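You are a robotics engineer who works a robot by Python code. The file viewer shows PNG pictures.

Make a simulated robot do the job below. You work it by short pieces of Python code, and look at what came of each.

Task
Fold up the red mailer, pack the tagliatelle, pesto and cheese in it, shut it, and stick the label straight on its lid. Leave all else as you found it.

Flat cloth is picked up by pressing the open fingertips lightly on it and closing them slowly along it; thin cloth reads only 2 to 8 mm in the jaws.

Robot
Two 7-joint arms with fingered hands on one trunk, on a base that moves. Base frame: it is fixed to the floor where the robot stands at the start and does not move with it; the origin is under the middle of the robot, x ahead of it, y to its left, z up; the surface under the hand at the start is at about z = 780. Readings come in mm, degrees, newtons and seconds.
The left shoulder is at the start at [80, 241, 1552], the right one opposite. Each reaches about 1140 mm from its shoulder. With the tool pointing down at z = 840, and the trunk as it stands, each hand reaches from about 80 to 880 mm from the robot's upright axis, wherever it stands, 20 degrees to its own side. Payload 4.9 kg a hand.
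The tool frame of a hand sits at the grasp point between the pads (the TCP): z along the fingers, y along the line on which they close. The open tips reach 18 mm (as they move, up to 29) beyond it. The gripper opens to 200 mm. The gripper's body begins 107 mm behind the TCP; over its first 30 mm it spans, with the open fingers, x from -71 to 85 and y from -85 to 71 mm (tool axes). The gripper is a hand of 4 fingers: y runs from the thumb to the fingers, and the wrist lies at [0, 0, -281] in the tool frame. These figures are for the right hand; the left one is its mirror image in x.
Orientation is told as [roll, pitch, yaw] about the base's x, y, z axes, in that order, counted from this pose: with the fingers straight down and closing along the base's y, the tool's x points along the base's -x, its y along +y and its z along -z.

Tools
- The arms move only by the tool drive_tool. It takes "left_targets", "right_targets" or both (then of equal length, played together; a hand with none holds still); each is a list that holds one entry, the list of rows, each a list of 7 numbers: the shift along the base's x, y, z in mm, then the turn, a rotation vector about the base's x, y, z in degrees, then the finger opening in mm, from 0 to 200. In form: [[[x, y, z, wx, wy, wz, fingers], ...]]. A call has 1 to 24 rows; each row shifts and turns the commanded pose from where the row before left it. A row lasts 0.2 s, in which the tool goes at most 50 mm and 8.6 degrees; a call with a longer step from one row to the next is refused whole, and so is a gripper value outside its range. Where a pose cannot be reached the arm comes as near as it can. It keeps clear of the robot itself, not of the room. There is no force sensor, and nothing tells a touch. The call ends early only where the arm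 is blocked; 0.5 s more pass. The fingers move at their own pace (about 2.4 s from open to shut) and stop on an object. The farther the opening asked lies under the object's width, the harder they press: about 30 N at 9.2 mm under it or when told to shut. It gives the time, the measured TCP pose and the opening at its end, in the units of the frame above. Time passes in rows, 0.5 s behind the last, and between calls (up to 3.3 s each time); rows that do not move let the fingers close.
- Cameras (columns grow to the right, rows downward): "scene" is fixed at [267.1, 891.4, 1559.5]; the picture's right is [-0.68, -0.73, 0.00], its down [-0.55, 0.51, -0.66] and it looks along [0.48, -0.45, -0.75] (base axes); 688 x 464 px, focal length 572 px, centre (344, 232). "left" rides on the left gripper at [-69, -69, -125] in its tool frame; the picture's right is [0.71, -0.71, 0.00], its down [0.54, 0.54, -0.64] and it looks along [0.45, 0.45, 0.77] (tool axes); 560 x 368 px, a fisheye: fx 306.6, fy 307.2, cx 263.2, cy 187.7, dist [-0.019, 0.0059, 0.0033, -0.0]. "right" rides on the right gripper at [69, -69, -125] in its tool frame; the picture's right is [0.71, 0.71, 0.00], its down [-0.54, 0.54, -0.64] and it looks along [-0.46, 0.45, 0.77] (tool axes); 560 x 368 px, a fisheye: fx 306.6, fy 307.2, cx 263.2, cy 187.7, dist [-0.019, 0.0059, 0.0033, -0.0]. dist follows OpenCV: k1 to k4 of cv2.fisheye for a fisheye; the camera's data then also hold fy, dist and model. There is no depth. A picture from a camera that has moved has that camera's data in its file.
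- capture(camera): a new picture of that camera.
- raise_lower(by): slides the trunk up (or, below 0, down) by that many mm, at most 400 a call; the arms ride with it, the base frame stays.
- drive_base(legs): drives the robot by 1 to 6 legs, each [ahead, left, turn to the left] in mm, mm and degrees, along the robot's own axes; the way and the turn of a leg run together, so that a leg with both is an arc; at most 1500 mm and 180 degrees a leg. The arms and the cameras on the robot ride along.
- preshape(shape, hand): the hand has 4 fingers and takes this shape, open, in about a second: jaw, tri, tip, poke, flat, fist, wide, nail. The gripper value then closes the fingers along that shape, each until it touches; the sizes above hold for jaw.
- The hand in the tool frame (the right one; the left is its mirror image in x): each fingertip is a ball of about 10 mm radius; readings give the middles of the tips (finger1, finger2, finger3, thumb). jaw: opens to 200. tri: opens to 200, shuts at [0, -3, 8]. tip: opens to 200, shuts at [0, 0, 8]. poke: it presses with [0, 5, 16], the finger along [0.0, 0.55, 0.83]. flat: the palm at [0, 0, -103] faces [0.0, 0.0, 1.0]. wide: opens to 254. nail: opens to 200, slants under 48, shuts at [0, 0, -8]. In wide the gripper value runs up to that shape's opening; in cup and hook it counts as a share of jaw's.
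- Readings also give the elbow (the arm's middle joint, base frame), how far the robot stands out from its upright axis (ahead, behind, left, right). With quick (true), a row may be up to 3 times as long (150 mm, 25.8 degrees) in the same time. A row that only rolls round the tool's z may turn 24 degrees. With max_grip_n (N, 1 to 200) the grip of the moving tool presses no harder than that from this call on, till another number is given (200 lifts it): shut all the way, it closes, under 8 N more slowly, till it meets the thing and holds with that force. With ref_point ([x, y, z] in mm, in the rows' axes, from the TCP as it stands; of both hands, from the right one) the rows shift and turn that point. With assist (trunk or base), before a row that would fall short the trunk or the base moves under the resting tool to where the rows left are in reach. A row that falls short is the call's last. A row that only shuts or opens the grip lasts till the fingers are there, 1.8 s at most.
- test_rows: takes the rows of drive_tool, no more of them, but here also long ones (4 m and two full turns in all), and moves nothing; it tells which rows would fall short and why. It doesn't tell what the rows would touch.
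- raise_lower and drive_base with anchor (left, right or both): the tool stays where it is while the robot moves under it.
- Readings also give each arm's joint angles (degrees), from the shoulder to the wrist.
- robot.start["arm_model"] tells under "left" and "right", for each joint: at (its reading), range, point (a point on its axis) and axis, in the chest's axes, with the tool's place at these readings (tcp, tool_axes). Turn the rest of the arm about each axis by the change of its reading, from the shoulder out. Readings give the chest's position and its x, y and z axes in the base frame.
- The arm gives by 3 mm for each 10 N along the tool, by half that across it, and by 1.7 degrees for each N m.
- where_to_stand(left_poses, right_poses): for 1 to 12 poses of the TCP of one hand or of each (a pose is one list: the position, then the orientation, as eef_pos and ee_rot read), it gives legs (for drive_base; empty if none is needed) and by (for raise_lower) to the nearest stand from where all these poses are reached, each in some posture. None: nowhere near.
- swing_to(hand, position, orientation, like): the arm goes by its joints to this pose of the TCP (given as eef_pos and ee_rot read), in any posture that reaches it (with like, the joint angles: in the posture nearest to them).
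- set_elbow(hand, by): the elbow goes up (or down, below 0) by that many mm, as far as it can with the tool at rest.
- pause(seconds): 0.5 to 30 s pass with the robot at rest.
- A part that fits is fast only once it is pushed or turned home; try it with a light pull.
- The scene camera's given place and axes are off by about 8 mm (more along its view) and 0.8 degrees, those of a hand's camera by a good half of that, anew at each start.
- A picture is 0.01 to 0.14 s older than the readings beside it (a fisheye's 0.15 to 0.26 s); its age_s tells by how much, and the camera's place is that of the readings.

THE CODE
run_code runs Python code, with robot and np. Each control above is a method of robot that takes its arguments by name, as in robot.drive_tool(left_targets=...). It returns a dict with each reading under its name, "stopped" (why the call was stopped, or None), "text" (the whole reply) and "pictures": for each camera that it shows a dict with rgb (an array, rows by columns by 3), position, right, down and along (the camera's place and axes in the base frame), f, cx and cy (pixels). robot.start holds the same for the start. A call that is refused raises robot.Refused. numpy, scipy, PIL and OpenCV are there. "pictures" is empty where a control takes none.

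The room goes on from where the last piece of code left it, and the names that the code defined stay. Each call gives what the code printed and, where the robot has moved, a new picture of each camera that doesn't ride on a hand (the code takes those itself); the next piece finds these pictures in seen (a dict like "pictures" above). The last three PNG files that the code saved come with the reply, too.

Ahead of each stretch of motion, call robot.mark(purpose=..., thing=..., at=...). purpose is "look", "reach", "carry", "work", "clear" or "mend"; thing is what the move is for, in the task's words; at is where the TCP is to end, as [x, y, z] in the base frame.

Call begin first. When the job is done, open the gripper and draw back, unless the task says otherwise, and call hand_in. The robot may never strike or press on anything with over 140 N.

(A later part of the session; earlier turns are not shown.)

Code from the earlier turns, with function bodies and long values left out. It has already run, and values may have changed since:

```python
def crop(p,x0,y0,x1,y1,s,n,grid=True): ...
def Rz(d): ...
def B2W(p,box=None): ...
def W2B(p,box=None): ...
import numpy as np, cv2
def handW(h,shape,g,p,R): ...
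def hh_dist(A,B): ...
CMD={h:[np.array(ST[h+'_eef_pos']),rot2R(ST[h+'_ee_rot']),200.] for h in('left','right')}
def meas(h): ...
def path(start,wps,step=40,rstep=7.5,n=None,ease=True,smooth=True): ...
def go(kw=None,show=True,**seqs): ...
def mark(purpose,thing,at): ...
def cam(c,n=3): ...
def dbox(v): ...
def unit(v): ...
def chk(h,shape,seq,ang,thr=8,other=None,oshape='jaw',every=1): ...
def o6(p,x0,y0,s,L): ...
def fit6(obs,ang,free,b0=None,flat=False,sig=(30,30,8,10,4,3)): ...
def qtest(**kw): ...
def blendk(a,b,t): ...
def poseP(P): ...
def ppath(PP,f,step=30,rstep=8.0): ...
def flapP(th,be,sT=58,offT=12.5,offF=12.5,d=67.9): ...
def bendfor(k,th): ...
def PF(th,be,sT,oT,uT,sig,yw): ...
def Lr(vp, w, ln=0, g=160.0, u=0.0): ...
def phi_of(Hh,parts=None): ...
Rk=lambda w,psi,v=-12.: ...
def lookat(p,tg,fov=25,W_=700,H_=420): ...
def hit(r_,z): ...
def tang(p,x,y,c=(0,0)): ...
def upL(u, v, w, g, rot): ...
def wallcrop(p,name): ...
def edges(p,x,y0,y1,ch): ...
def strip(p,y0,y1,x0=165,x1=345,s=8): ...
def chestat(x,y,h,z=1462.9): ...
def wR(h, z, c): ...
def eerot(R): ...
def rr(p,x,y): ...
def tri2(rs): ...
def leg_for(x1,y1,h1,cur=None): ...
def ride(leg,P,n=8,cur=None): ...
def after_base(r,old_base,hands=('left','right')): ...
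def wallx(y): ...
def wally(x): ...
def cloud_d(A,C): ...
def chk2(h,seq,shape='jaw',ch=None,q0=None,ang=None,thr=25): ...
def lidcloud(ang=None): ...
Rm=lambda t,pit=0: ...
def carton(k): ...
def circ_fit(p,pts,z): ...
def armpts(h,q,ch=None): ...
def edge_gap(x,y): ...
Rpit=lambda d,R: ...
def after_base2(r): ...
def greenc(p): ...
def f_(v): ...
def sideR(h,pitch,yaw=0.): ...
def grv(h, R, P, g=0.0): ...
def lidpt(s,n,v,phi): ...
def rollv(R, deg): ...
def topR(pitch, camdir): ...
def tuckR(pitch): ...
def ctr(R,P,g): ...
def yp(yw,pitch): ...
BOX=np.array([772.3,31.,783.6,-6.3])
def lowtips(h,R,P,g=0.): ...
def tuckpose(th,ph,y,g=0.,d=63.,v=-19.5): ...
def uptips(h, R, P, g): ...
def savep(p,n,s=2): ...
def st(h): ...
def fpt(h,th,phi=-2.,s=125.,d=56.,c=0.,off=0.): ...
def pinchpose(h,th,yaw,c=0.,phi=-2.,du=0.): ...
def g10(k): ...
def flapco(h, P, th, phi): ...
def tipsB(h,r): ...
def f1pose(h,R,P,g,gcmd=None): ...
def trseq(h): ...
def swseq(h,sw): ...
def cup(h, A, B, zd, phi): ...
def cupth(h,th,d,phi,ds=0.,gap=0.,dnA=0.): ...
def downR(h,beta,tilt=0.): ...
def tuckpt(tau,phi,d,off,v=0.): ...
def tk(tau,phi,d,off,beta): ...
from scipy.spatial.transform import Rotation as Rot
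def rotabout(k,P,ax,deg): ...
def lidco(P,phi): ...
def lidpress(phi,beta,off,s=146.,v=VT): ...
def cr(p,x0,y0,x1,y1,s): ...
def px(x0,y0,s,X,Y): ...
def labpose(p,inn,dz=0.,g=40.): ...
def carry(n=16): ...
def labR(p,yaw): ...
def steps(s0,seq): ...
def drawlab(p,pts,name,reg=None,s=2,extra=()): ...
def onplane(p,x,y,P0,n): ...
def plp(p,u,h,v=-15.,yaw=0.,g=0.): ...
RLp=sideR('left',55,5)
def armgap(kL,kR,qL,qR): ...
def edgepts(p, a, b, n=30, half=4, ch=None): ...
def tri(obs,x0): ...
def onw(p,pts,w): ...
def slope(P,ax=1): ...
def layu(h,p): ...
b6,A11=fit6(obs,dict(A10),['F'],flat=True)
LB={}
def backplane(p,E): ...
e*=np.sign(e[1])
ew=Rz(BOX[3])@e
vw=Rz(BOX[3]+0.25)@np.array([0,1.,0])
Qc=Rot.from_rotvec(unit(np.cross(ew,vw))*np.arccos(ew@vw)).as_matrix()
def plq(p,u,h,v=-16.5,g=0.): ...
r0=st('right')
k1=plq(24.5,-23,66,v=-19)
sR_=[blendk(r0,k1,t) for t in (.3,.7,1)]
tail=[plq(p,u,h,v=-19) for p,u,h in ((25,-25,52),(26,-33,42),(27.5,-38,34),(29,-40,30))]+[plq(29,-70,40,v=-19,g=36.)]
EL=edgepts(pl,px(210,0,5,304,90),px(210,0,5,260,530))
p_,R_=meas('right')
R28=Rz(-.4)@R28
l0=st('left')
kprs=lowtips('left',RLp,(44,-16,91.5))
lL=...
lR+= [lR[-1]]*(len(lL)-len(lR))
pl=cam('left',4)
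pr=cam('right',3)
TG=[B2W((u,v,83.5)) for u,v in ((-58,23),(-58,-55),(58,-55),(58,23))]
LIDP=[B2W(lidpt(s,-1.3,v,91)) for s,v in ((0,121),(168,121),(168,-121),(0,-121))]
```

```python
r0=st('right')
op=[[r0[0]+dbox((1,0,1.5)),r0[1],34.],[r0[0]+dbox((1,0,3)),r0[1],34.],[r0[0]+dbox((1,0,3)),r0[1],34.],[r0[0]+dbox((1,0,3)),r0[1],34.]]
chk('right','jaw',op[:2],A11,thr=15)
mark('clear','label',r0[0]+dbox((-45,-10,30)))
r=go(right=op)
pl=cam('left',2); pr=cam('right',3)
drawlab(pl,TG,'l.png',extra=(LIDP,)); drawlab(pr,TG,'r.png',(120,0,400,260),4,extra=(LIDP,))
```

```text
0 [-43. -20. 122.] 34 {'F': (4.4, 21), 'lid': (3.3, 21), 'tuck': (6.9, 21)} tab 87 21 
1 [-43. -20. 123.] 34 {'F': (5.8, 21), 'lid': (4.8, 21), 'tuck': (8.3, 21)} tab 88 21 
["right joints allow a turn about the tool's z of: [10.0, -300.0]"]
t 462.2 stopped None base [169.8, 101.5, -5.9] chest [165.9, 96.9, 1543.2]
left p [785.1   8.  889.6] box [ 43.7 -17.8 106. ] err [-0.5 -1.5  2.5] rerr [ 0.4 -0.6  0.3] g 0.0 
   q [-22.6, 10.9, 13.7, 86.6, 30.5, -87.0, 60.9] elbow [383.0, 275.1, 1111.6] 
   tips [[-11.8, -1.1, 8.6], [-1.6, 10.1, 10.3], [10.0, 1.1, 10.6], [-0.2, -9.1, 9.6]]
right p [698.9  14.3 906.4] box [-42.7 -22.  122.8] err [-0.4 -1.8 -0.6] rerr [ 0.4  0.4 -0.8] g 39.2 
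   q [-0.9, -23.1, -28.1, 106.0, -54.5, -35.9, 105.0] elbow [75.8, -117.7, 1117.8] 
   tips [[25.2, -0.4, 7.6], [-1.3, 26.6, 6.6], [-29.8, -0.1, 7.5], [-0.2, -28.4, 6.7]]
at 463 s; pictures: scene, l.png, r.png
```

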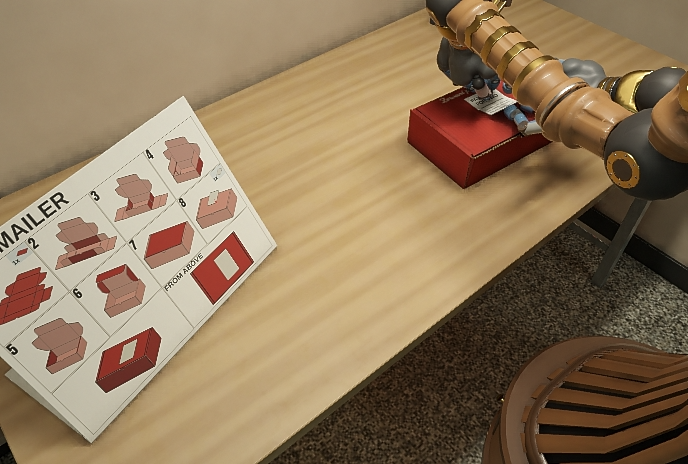

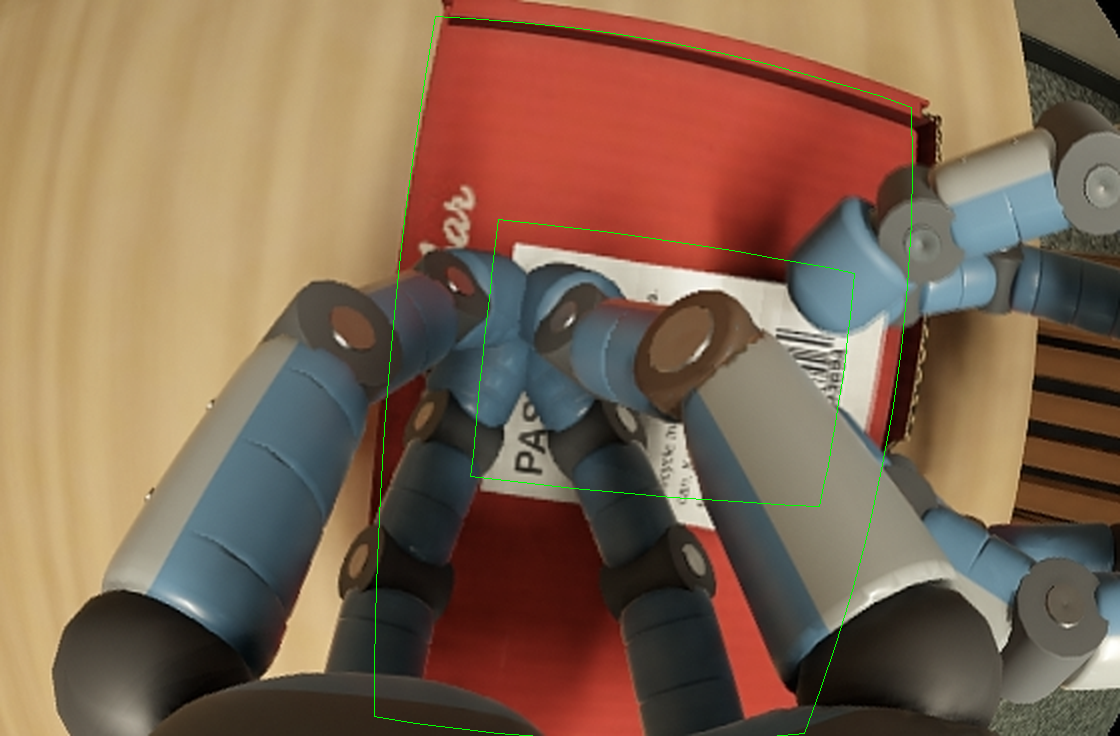

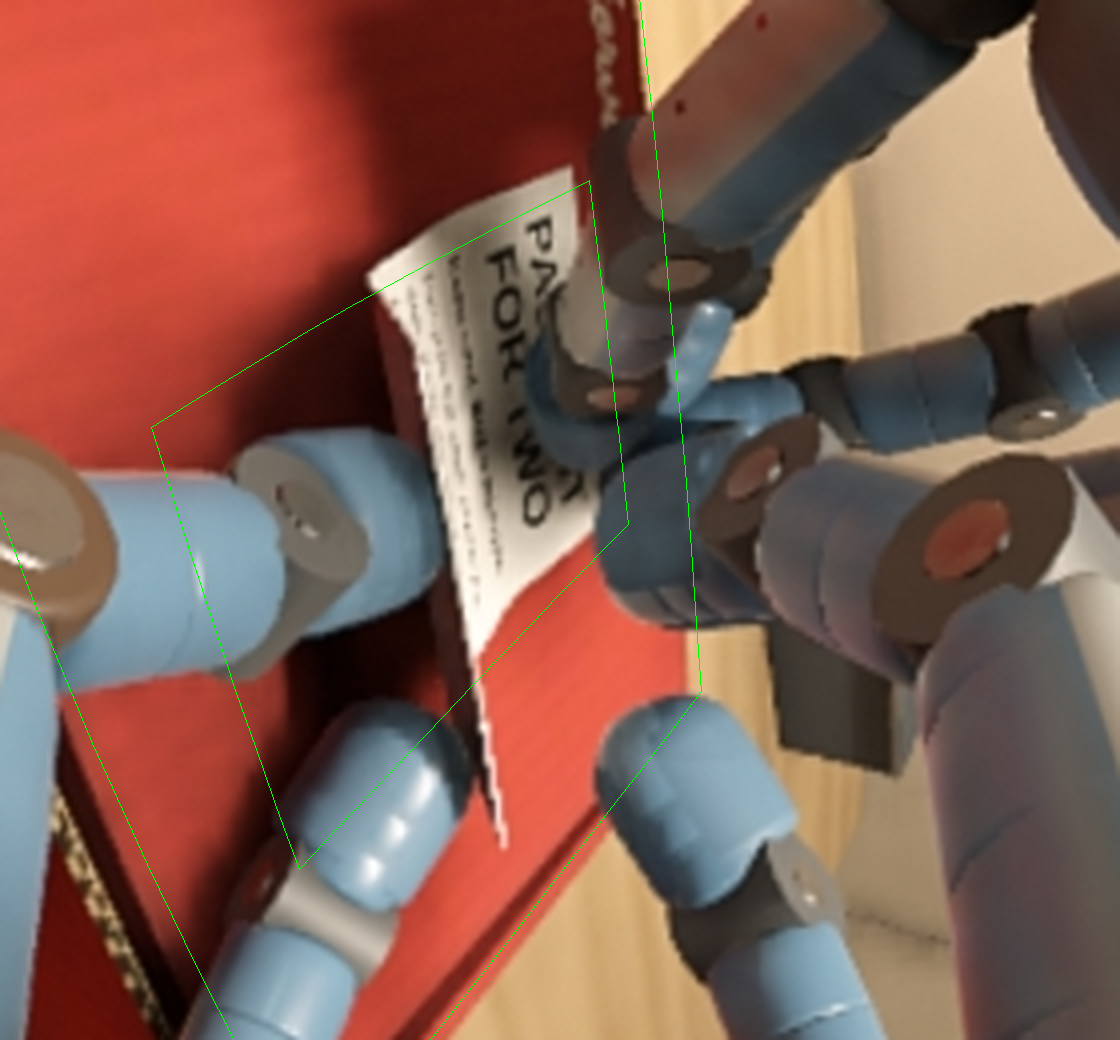

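```python
r0=st('right')
rel=[[r0[0]+dbox(d),r0[1],34.] for d in ((-4,0,2.5),(-13,0,4.5),(-25,0,7),(-35,-4,15),(-42,-16,30),(-44,-32,44))]
chk('right','jaw',rel,A11,thr=15)
assert qtest(right=rel)=='OK'
r=go(right=rel)
ps=cam('scene',3); pl=cam('left',4); pr=cam('right',3)
savep(pl,'l.png'); savep(pr,'r.png'); crop(ps,395,50,575,200,6,'s.png')
```

```text
0 [-47. -20. 126.] 34 {'F': (8.3, 21), 'lid': (7.4, 21), 'tuck': (10.4, 21)} tab 91 21 
1 [-56. -20. 128.] 34 {'F': (8.8, 21), 'lid': (9.7, 21), 'tuck': (11.0, 21)} tab 93 21 
2 [-68. -20. 130.] 34 {'F': (10.1, 21), 'lid': (14.5, 22)} tab 95 21 
3 [-78. -24. 138.] 34 {} tab 103 21 
4 [-85. -36. 153.] 34 {} tab 118 21 
5 [-87. -52. 167.] 34 {} tab 132 21 
["right joints allow a turn about the tool's z of: [10.0, -310.0]"]
t 464.2 stopped None base [169.8, 101.5, -5.8] chest [165.7, 96.9, 1543.0]
left p [785.9   9.5 888.8] box [ 44.3 -16.2 105.2] err [ 0.3 -0.   1.7] rerr [ 0.4 -0.6  0.3] g 0.0 
   q [-22.6, 10.9, 13.7, 86.5, 30.5, -87.0, 60.8] elbow [383.0, 275.1, 1111.6] 
   tips [[-11.8, -1.1, 8.6], [-1.6, 10.1, 10.3], [10.0, 1.1, 10.6], [-0.2, -9.1, 9.6]]
right p [651.8 -10.5 952.1] box [-86.4 -52.4 168.5] err [ 0.1 -0.2  1.1] rerr [ 0.5  0.5 -0.6] g 35.5 
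   q [-5.6, -30.7, -22.9, 117.2, -50.0, -36.8, 98.5] elbow [20.6, -131.4, 1141.0] 
   tips [[26.8, 0.2, 8.1], [0.0, 25.5, 7.5], [-26.9, 0.3, 8.3], [0.0, -27.0, 7.3]]
at 465 s; pictures: scene, l.png, r.png, s.png
```

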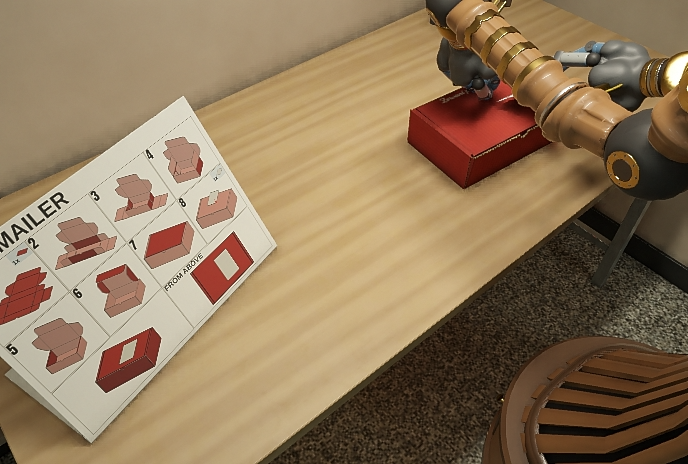

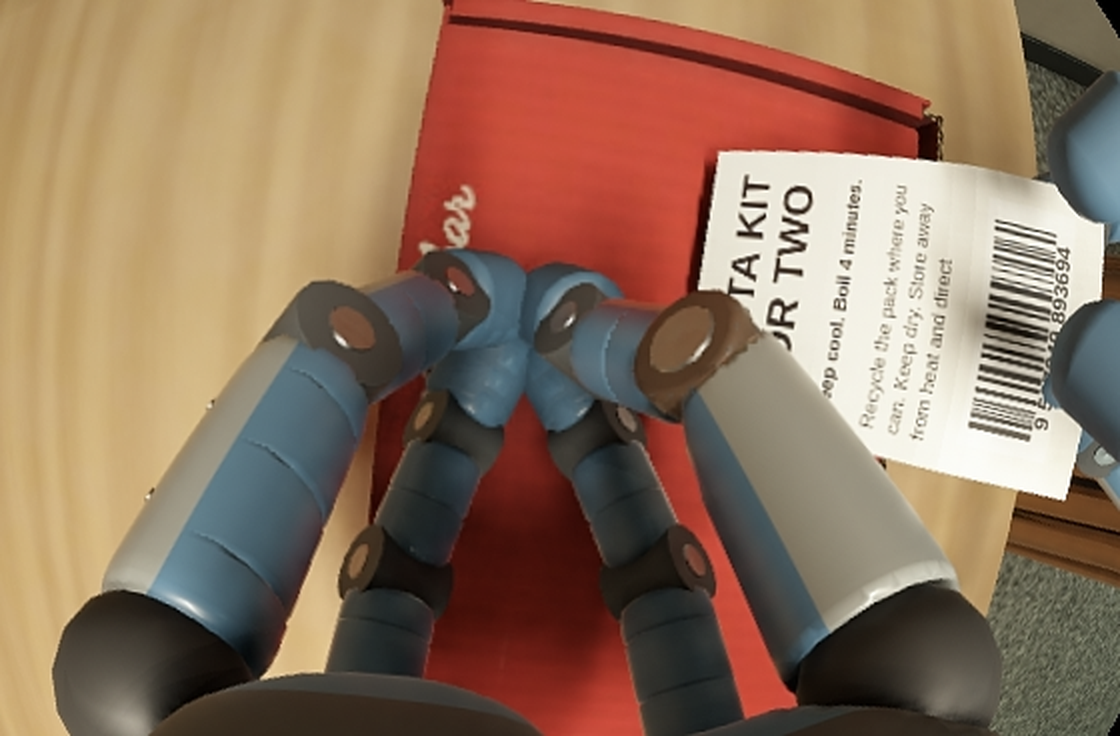

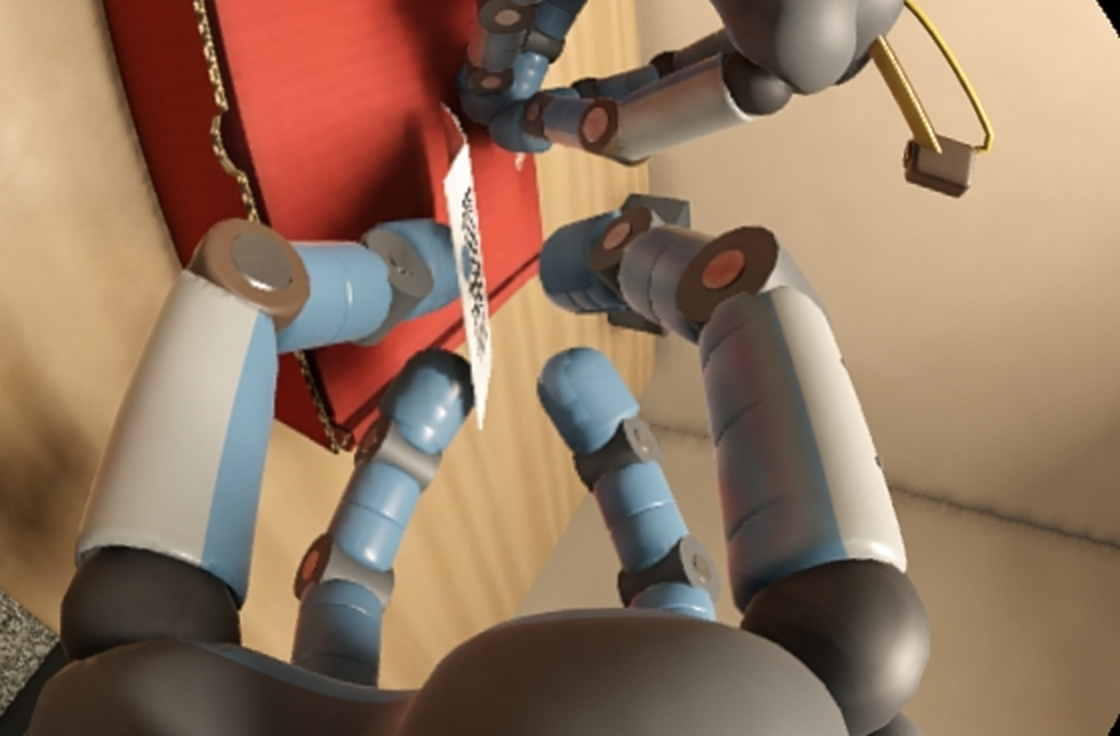

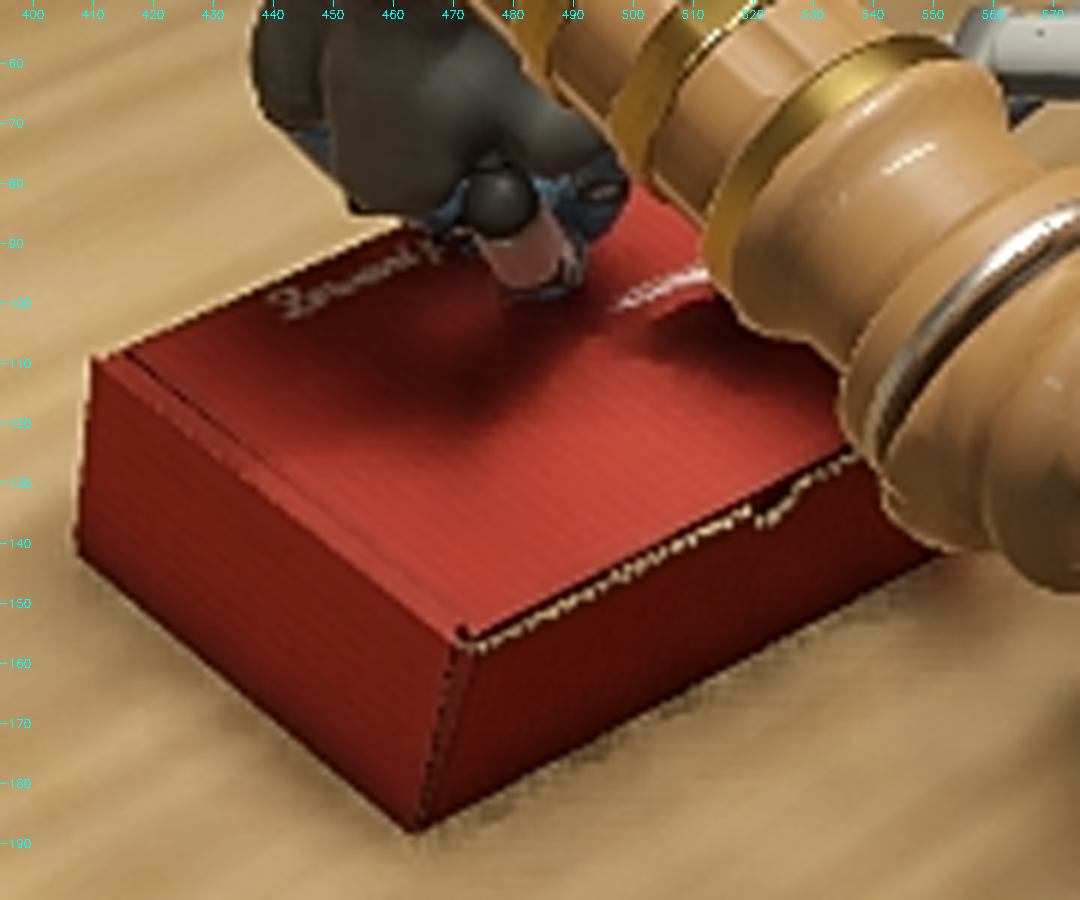

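```python
pl=cam('left',8); pr=cam('right',8)
crop(pr,180,40,300,230,6,'r.png'); crop(pl,440,60,560,260,6,'l.png')
p_,R_=meas('right'); T=np.array(r['right_fingertips']); print([W2B(p_+R_@t).round(1) for t in T])
```

```text
[array([-69.2, -35.9, 183.2]), array([-71.8, -72.3, 178.2]), array([-89.2, -68.9, 145.9]), array([-88.6, -30.9, 150.7])]
at 465 s; pictures: r.png, l.png
```

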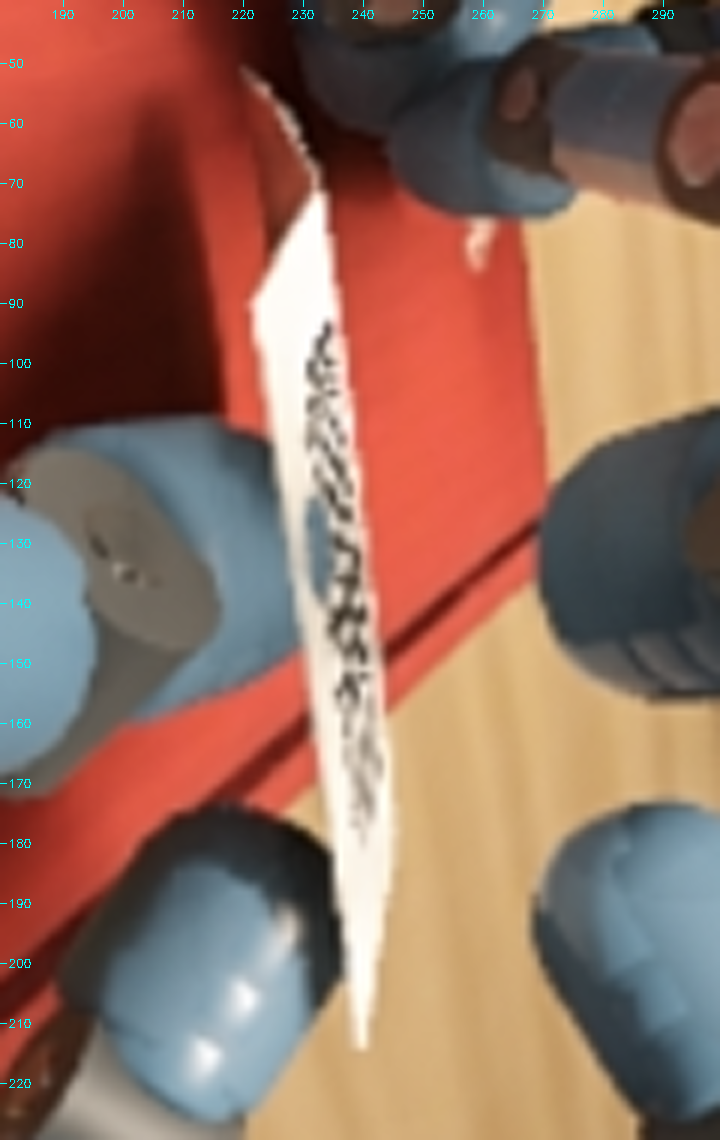

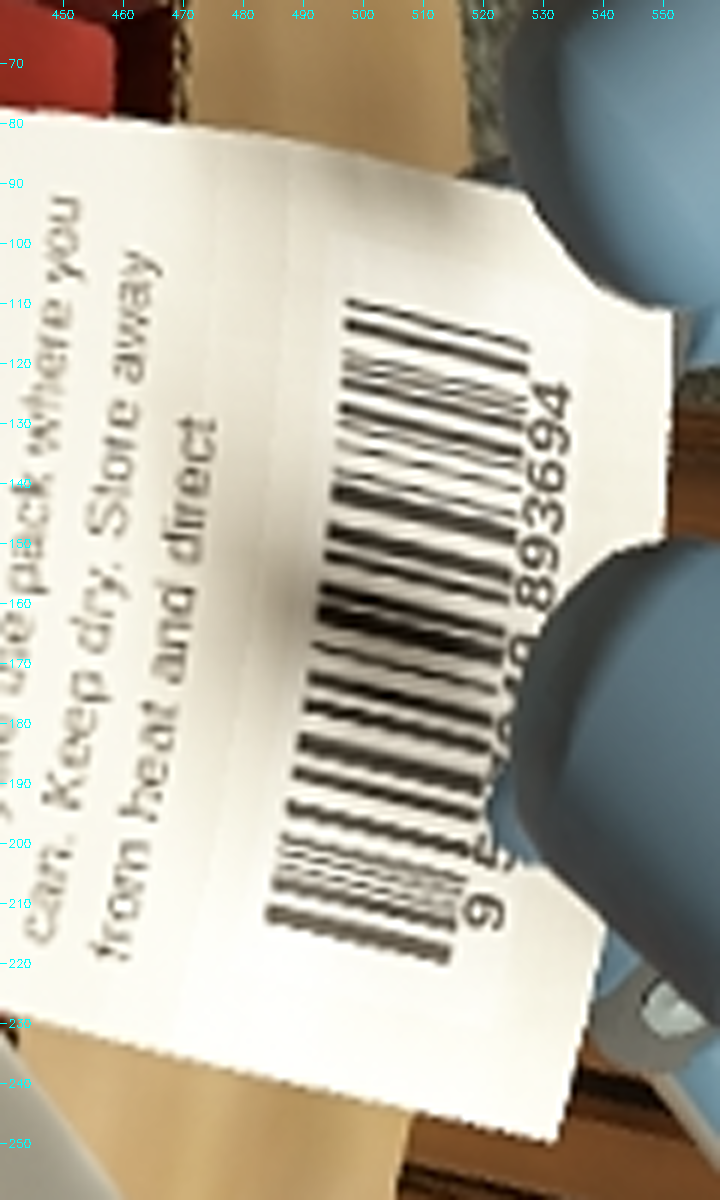

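```python
crop(pl,330,60,560,260,5,'l.png')
XFL,e1=tri([(pl,px(440,60,6,556,1141)),(pr,px(180,40,6,251,302))],B2W((-80,0,160)))
print('front left',W2B(XFL).round(1),e1)
# front right corner: on the right camera's ray, and on the front edge as the left camera sees it
EL=[px(440,60,6,*q) for q in ((556,1141),(600,935),(666,535),(673,320))]; nL=backplane(pl,np.array(EL))
XFR=onplane(pr,*px(180,40,6,361,1050),np.array(pl['position']),nL); print('front right',W2B(XFR).round(1),np.linalg.norm(XFR-XFL))
# first joint on the left edge
for Y in (1030,1045,1060):
    pass
o,d=rr(pr,*px(180,40,6,322,190))[:2]
EL2=[px(440,60,6,*q) for q in ((556,1141),(415,1115),(200,1065))]; n2=backplane(pl,np.array(EL2))
XK=onplane(pr,*px(180,40,6,322,190),np.array(pl['position']),n2); print('kink',W2B(XK).round(1),np.linalg.norm(XK-XFL))
n=unit(np.cross(XFR-XFL,XK-XFL)); n*=np.sign(n[2]); a=unit(XK-XFL); b=unit(XFR-XFL)
print('slope',np.degrees(np.arcsin(a[2])),'roll',np.degrees(np.arcsin(b[2])),'angle a,b',np.degrees(np.arccos(a@b)))
for t in T:
    X=p_+R_@t-XFL; print('along',round(X@a,1),'across',round(X@b,1),'normal',round(X@n,1))
```

```text
front left [-90.8  -0.9 161.8] [0.4 0.4]
front right [-96.  -74.8 160.6] 74.07305121675411
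kink [-60.5  -2.6 147.3] 33.60033379029184
slope -25.391669321952904 roll -0.9029695730927723 angle a,b 90.4934241334406
along 12.0 across 33.0 normal 30.2
along 13.5 across 69.6 normal 26.1
along 11.5 across 67.9 normal -10.6
along 8.2 across 29.9 normal -7.7
at 465 s; pictures: l.png
```

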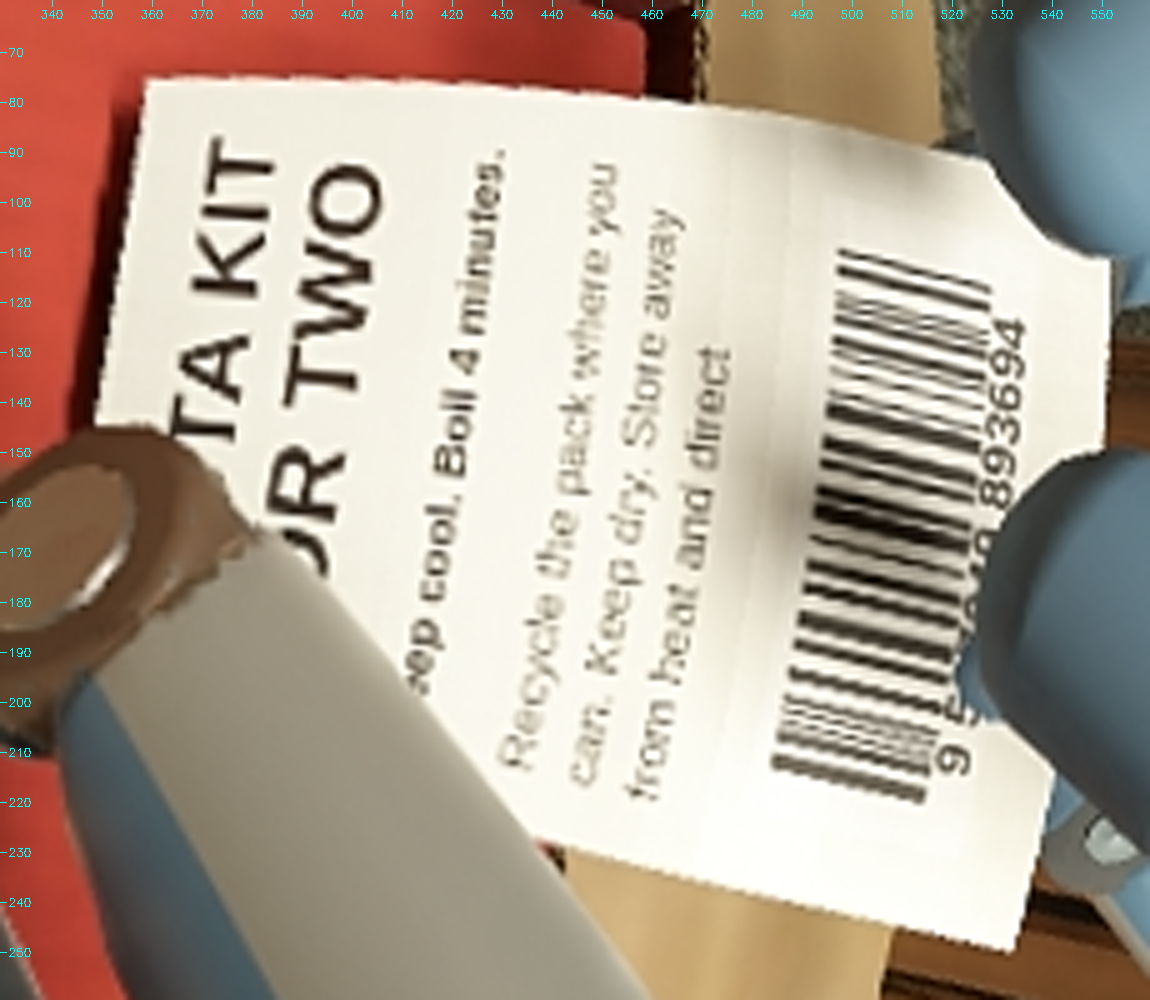

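```python
ps=cam('scene',4)
obs=o6(pl,0,0,2,[('lid',(169,-121,0),451,24),('lid',(337,-121,0),918,130),('F',(-168,-130,0),938,116),('lid',[(169,121,0),(169,-121,0)],401,245),('lid',[(169,121,0),(169,-121,0)],371,500),('lid',[(169,-121,0),(337,-121,0)],700,60)])
obs+=o6(ps,395,50,6,[('floor',(86,132,0),76,552),('floor',(-87,132,0),412,833),('lid',(169,121,0),128,350),('lid',(337,121,0),470,637),('F',(-168,130,0),470,650),('floor',[(-87,132,0),(-87,-132,0)],935,556),('lid',[(169,121,0),(169,-121,0)],400,226)])
obs+=o6(pr,0,0,2,[('lid',(337,-121,0),336,423),('F',(-168,-130,0),337,450),('lid',[(337,121,0),(337,-121,0)],215,2),('lid',(169,-121,0),539,258)])
BOXq=BOX.copy(); b6,A12=fit6(obs,dict(A11),['F'],flat=True); print(W2B(np.r_[b6[:2],783.6])); BOX[:]=b6[:4]
# far corners
EF=edgepts(pl,px(330,60,5,146,95),px(330,60,5,96,410)); nF=backplane(pl,EF)
XBL=onplane(pr,*px(180,40,6,241,67),np.array(pl['position']),nF)
o,d=rr(pl,*px(330,60,5,147,79))[:2]; o=np.array(o); d=unit(np.array(d)); Pq=o+np.linspace(100,260,1601)[:,None]*d; ds=np.linalg.norm(Pq-XBL,axis=1)
print('far left',W2B(XBL).round(1),'far right',[W2B(Pq[j]).round(1) for j in np.where(np.diff(np.sign(ds-76)))[0]])
print('front',W2B(XFL).round(1),W2B(XFR).round(1),'kink',W2B(XK).round(1),'chord',np.linalg.norm(XBL-XK))
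print('far edge',slope(onw(pl,EF,W2B(XBL)[2])))
E=edgepts(pl,(222.5,12),(201,120),ch=pl['rgb'][...,1].astype(float)); print('hinge edge',slope(onw(pl,E,84.3)))
print([W2B(p_+R_@t).round(1) for t in T],(Rz(-BOX[3])@R_[:,2]).round(3))
```

```text
b6 [745.55  36.68 783.6   -9.55   0.     0.  ] sd [0.58 0.61 9.6  0.24 4.8  3.6 ] {'F': (87.1, 0.8)} res [0.6 2.5 0.6 3.4 1.8 2.3 1.4 0.7 1.6 2.  1.5 0.2 0.7 2.9 3.3 3.  5.1]
[0.93 5.87 0.  ]
far left [ -0.3 -12.8  91.8] far right [array([  9.7, -73.8, 136.1]), array([ -2.4, -88.8,  90.5])]
front [-91.3 -10.9 161.8] [-93.3 -84.9 160.6] kink [-61.  -11.2 147.3] chord 82.24312801512065
far edge (np.float64(1.26), np.float64(-0.1), np.float64(0.12))
hinge edge (np.float64(-0.58), np.float64(87.0), np.float64(0.14))
[array([-68.2, -44.9, 183.2]), array([-69.2, -81.4, 178.2]), array([-86.7, -78.7, 145.9]), array([-87.8, -40.7, 150.7])] [ 0.87  0.06 -0.49]
at 465 s; pictures: none, as the robot has not moved
```

```python
BOX[3]=-9.1
R0t=Rz(1.95)@CMD['right'][1]; vw=Rz(-9.0)@np.array([0,1.,0]); TH=np.array([0,-27,7.8])
def thp(p,C,g=34.):
    R=Rot.from_rotvec(vw*np.radians(p-29.3)).as_matrix()@R0t; return [B2W(C)-R@TH,R,g]
def cJ(hJ,beta,v=-8.):
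    b=np.radians(beta); uJ=58-np.sqrt(77.2**2-hJ**2); wJ=83.9-1.7*(58-uJ)/77.2+hJ
    return np.array([uJ-30.5*np.cos(b)-7.7*np.sin(b),v,wJ+30.5*np.sin(b)-7.7*np.cos(b)])
r0=st('right'); l0=st('left')
print(W2B(r0[0]+r0[1]@TH))
lay=[(51,23),(43,25),(34,28.5),(25,33),(16,38),(8,42.5),(3,45),(.5,46)]
C0=cJ(*lay[0]); print(C0,cJ(*lay[-1]))
kl=[B2W((72,88,160)),RLp,0.]
sL_=path(l0,[[l0[0]+dbox((0,6,18)),RLp,0.],[B2W((60,50,148)),RLp,0.],kl],n=6)
sR_=[[r0[0]+dbox((0,0,4)),r0[1],34.],[r0[0]+dbox((1,1,9)),r0[1],34.]]
sR_+=path(sR_[-1],[thp(28,C0+[-25,-10,20]),thp(27,C0+[-2,0,9])],n=6)
lR=[thp(b+3.9,cJ(h,b)) for h,b in lay]
lev=[thp(p,cJ(.5,46)+[-du,0,dw]) for p,du,dw in ((56,1,0),(63,2,0),(70,3,.3),(77,4,.6),(84,5,1),(90,6.5,1.5))]
allR=sR_+lR+lev; allL=sL_+[kl]*(len(allR)-len(sL_))
print(steps(r0,allR),qtest(left=allL,right=allR))
chk('right','jaw',allR,A12,thr=12,other=allL)
```

```text
[-87.79 -40.   149.19]
[-31.04  -8.   138.45] [-45.92  -8.    99.29]
(np.float64(13.6), np.float64(7.0)) OK
0 [-85. -61. 171.] 34 {} tab 136 21 (61.1, 7, 30)
1 [-84. -60. 176.] 34 {} tab 141 21 (67.6, 7, 30)
2 [-79. -56. 177.] 34 {} tab 141 21 (80.9, 7, 30)
3 [-68. -48. 177.] 34 {} tab 141 21 (90.7, 2, 30)
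4 [-57. -41. 177.] 34 {} tab 141 21 (100.3, 1, 30)
5 [-46. -36. 175.] 34 {} tab 139 21 (98.4, 1, 30)
6 [-35. -31. 169.] 34 {} tab 133 21 (88.3, 1, 30)
7 [-30. -29. 166.] 34 {} tab 130 21 (84.7, 1, 30)
8 [-29. -29. 157.] 34 {} tab 121 21 (84.5, 1, 31)
9 [-34. -29. 150.] 34 {} tab 114 21 (88.2, 1, 31)
10 [-38. -29. 142.] 34 {} tab 108 21 (90.3, 1, 31)
11 [-39. -29. 135.] 34 {} tab 103 21 (90.5, 1, 31)
12 [-39. -29. 128.] 34 {} tab 99 27 (89.5, 1, 31)
13 [-38. -29. 122.] 34 {'lid': (8.7, 27)} tab 93 27 (88.1, 1, 31)
14 [-37. -29. 117.] 34 {'lid': (4.9, 27)} tab 89 27 (86.1, 0, 31)
15 [-36. -29. 115.] 34 {'lid': (2.9, 27)} tab 87 27 (85.2, 0, 31)
16 [-36. -29. 114.] 34 {'lid': (2.9, 27)} tab 87 27 (79.6, 0, 31)
17 [-35. -29. 113.] 34 {'lid': (3.1, 27)} tab 87 27 (73.8, 0, 31)
18 [-35. -29. 111.] 34 {'lid': (3.6, 27)} tab 88 27 (68.6, 0, 31)
19 [-34. -29. 110.] 34 {'lid': (4.2, 27)} tab 88 27 (64.1, 0, 31)
20 [-34. -29. 108.] 34 {'lid': (4.9, 27)} tab 89 27 (54.5, 51, 30)
21 [-35. -29. 107.] 34 {'lid': (4.6, 17)} tab 89 17 (41.7, 51, 30)
at 465 s; pictures: scene
```

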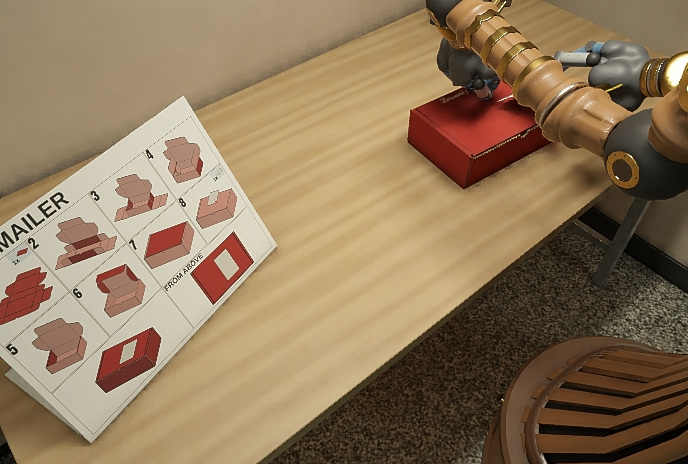

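```python
kl=[B2W((72,78,160)),RLp,0.]
sL_=path(l0,[[l0[0]+dbox((0,6,18)),RLp,0.],[B2W((60,46,148)),RLp,0.],kl],n=6)
aR=sR_+lR; aL=sL_+[kl]*(len(aR)-len(sL_))
mark('mend','label',aR[-1][0])
assert qtest(left=aL,right=aR)=='OK'
r=go(left=aL,right=aR)
ps=cam('scene',3); pl=cam('left',4); pr=cam('right',4)
TG=[B2W((u,v,w)) for u,v,w in ((-58,23,81.3),(-58,-55,81.3),(58,-55,83.9),(58,23,83.9))]
LIDP=[B2W(lidpt(s,-1.3,v,91.3)) for s,v in ((0,121),(168,121),(168,-121),(0,-121))]
drawlab(pl,TG,'l.png',(220,0,520,200),4,extra=(LIDP,)); drawlab(pr,TG,'r.png',(120,0,400,260),4,extra=(LIDP,)); drawlab(ps,TG,'s.png',(395,0,595,200),5,extra=(LIDP,))
```

```text
["left joints allow a turn about the tool's z of: [230.0, -120.0]", "right joints allow a turn about the tool's z of: [80.0, -270.0]"]
t 469.4 stopped None base [169.9, 101.5, -5.8] chest [166.8, 97.4, 1543.4]
left p [828.6 102.8 945.4] box [ 71.5  78.4 161.8] err [-0.4  0.5  1.8] rerr [ 0.4 -0.4  0.2] g 0.0 
   q [-14.7, 14.6, 17.1, 89.6, 30.5, -98.9, 54.8] elbow [414.3, 284.9, 1120.7] 
   tips [[-12.9, -0.5, 8.8], [-0.8, 9.1, 10.2], [10.0, 1.1, 10.6], [-0.2, -9.1, 9.6]]
right p [703.4  12.7 896.9] box [-37.8 -30.3 113.3] err [-1.6 -0.9 -1.9] rerr [ 0.1  0.3 -0.9] g 34.9 
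   q [-5.1, -15.6, -23.4, 111.6, -23.0, -60.0, 82.0] elbow [133.7, -131.6, 1102.0] 
   tips [[26.8, 0.2, 8.1], [0.0, 25.5, 7.5], [-26.9, 0.3, 8.3], [-0.2, -27.7, 7.5]]
at 469 s; pictures: scene, l.png, r.png, s.png
```

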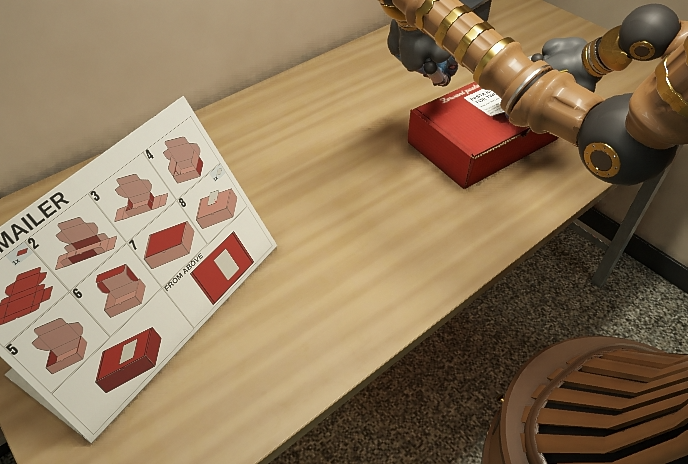

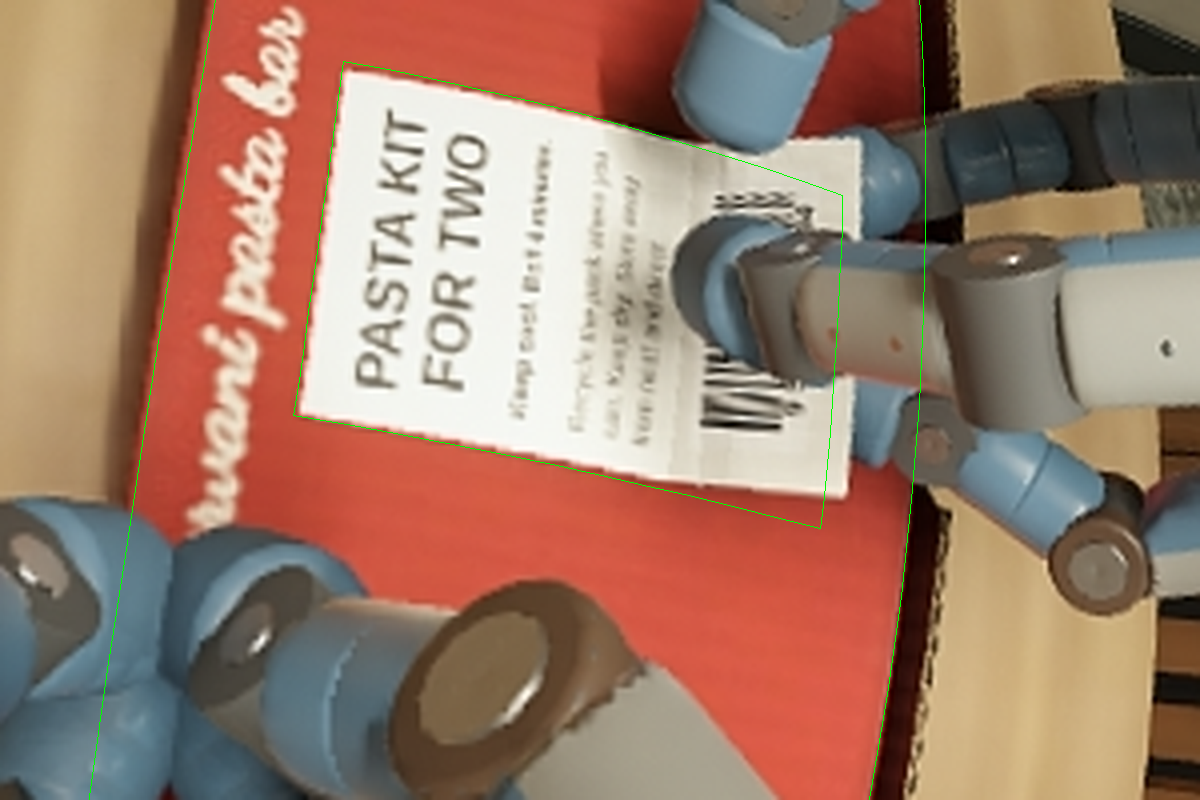

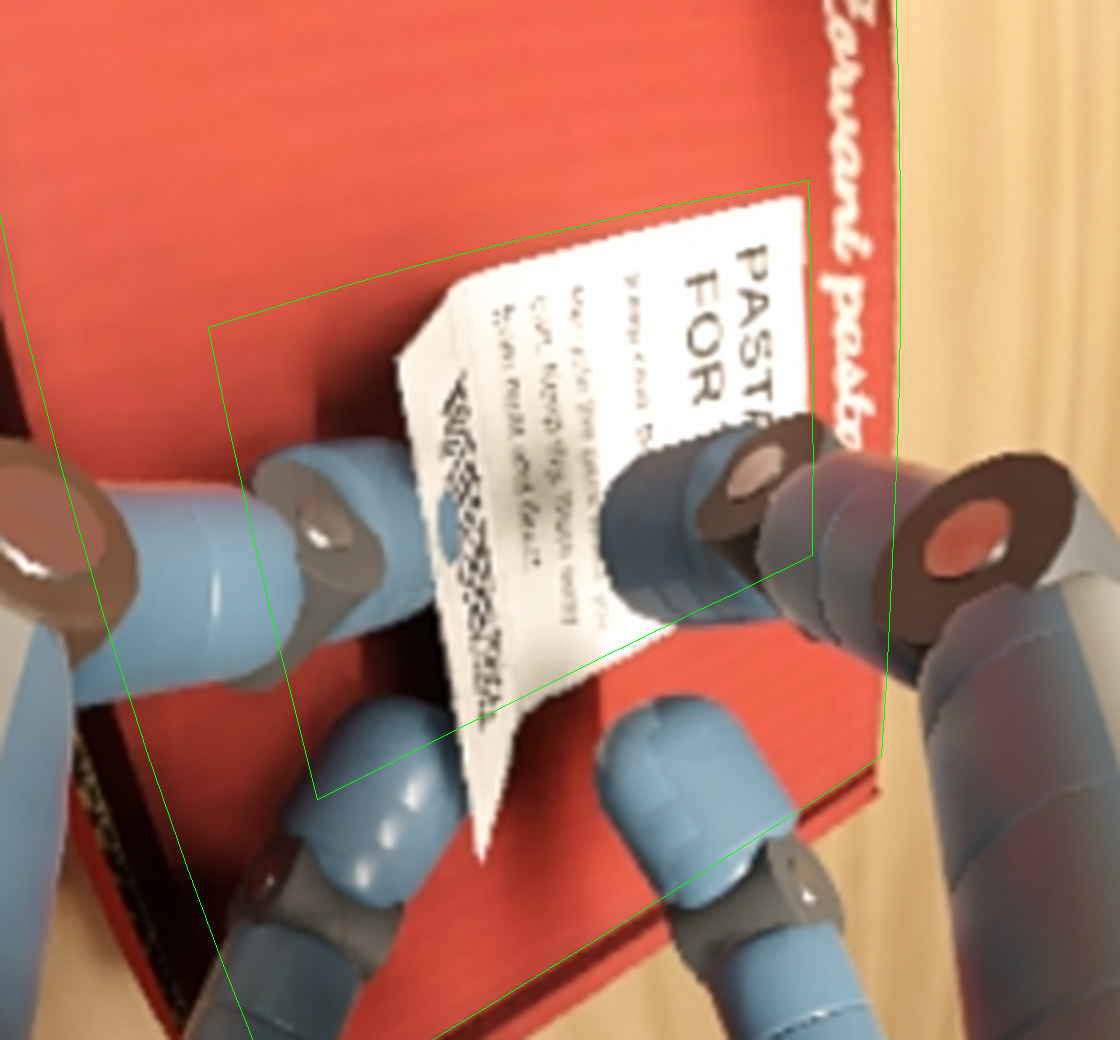

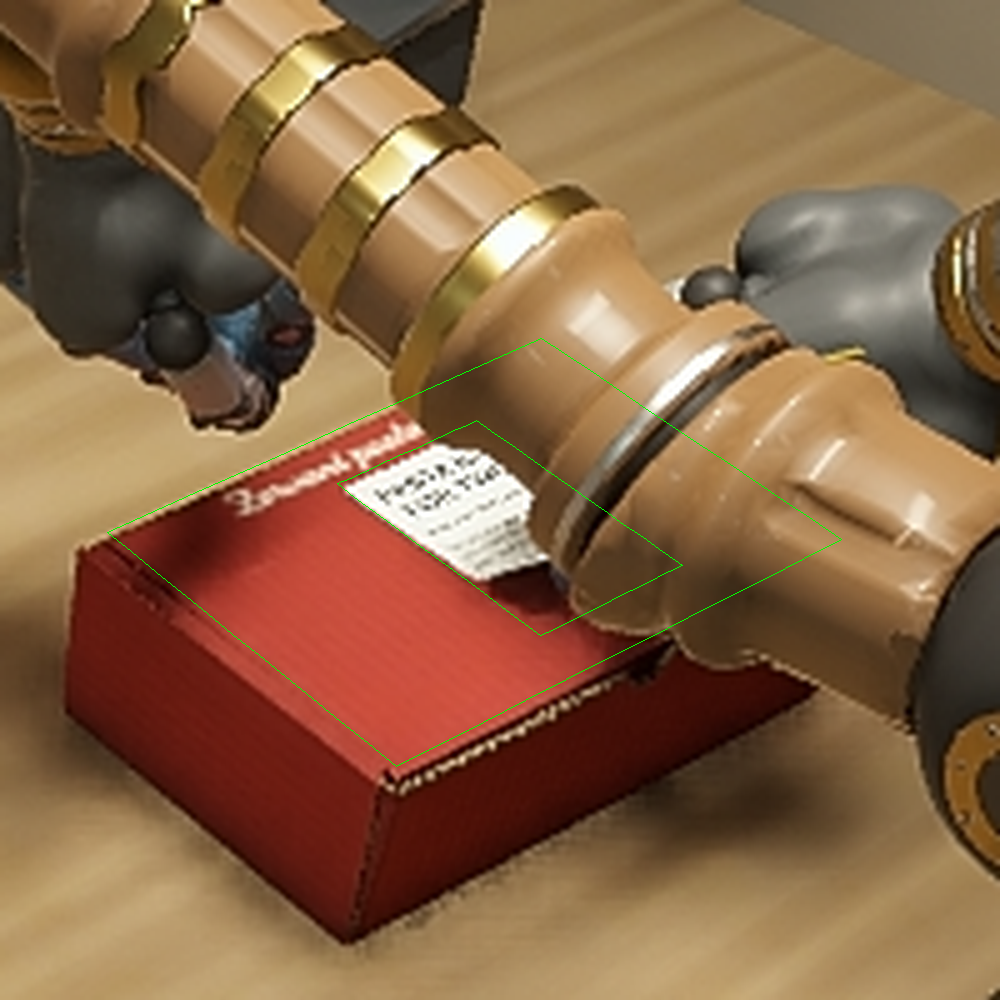

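```python
mark('mend','label',lev[-1][0])
assert qtest(right=lev[:3])=='OK'
r=go(right=lev[:3])
pl=cam('left',3); pr=cam('right',4)
drawlab(pl,TG,'l.png',(220,0,520,200),4,extra=(LIDP,)); drawlab(pr,TG,'r.png',(120,0,400,260),4,extra=(LIDP,))
```

```text
["right joints allow a turn about the tool's z of: [90.0, -250.0]"]
t 470.7 stopped None base [169.9, 101.5, -5.9] chest [167.2, 97.2, 1543.4]
left p [828.2 102.6 945.7] box [ 71.2  78.2 162.1] err [-0.8  0.3  2.1] rerr [ 0.4 -0.4  0.2] g 0.0 
   q [-14.7, 14.5, 17.1, 89.8, 30.6, -99.0, 54.8] elbow [413.1, 291.3, 1122.6] 
   tips [[-12.9, -0.5, 8.8], [-0.8, 9.1, 10.2], [10.0, 1.1, 10.6], [-0.2, -9.1, 9.6]]
right p [705.1  12.5 893.9] box [-36.1 -30.3 110.3] err [-1.7 -0.9 -0.9] rerr [-0.2  0.3 -1. ] g 33.8 
   q [-2.9, -4.7, -23.5, 108.8, -7.5, -84.6, 78.0] elbow [218.9, -132.9, 1095.0] 
   tips [[26.8, 0.2, 8.1], [0.0, 25.5, 7.5], [-26.9, 0.3, 8.3], [0.2, -26.3, 7.6]]
at 471 s; pictures: scene, l.png, r.png
```

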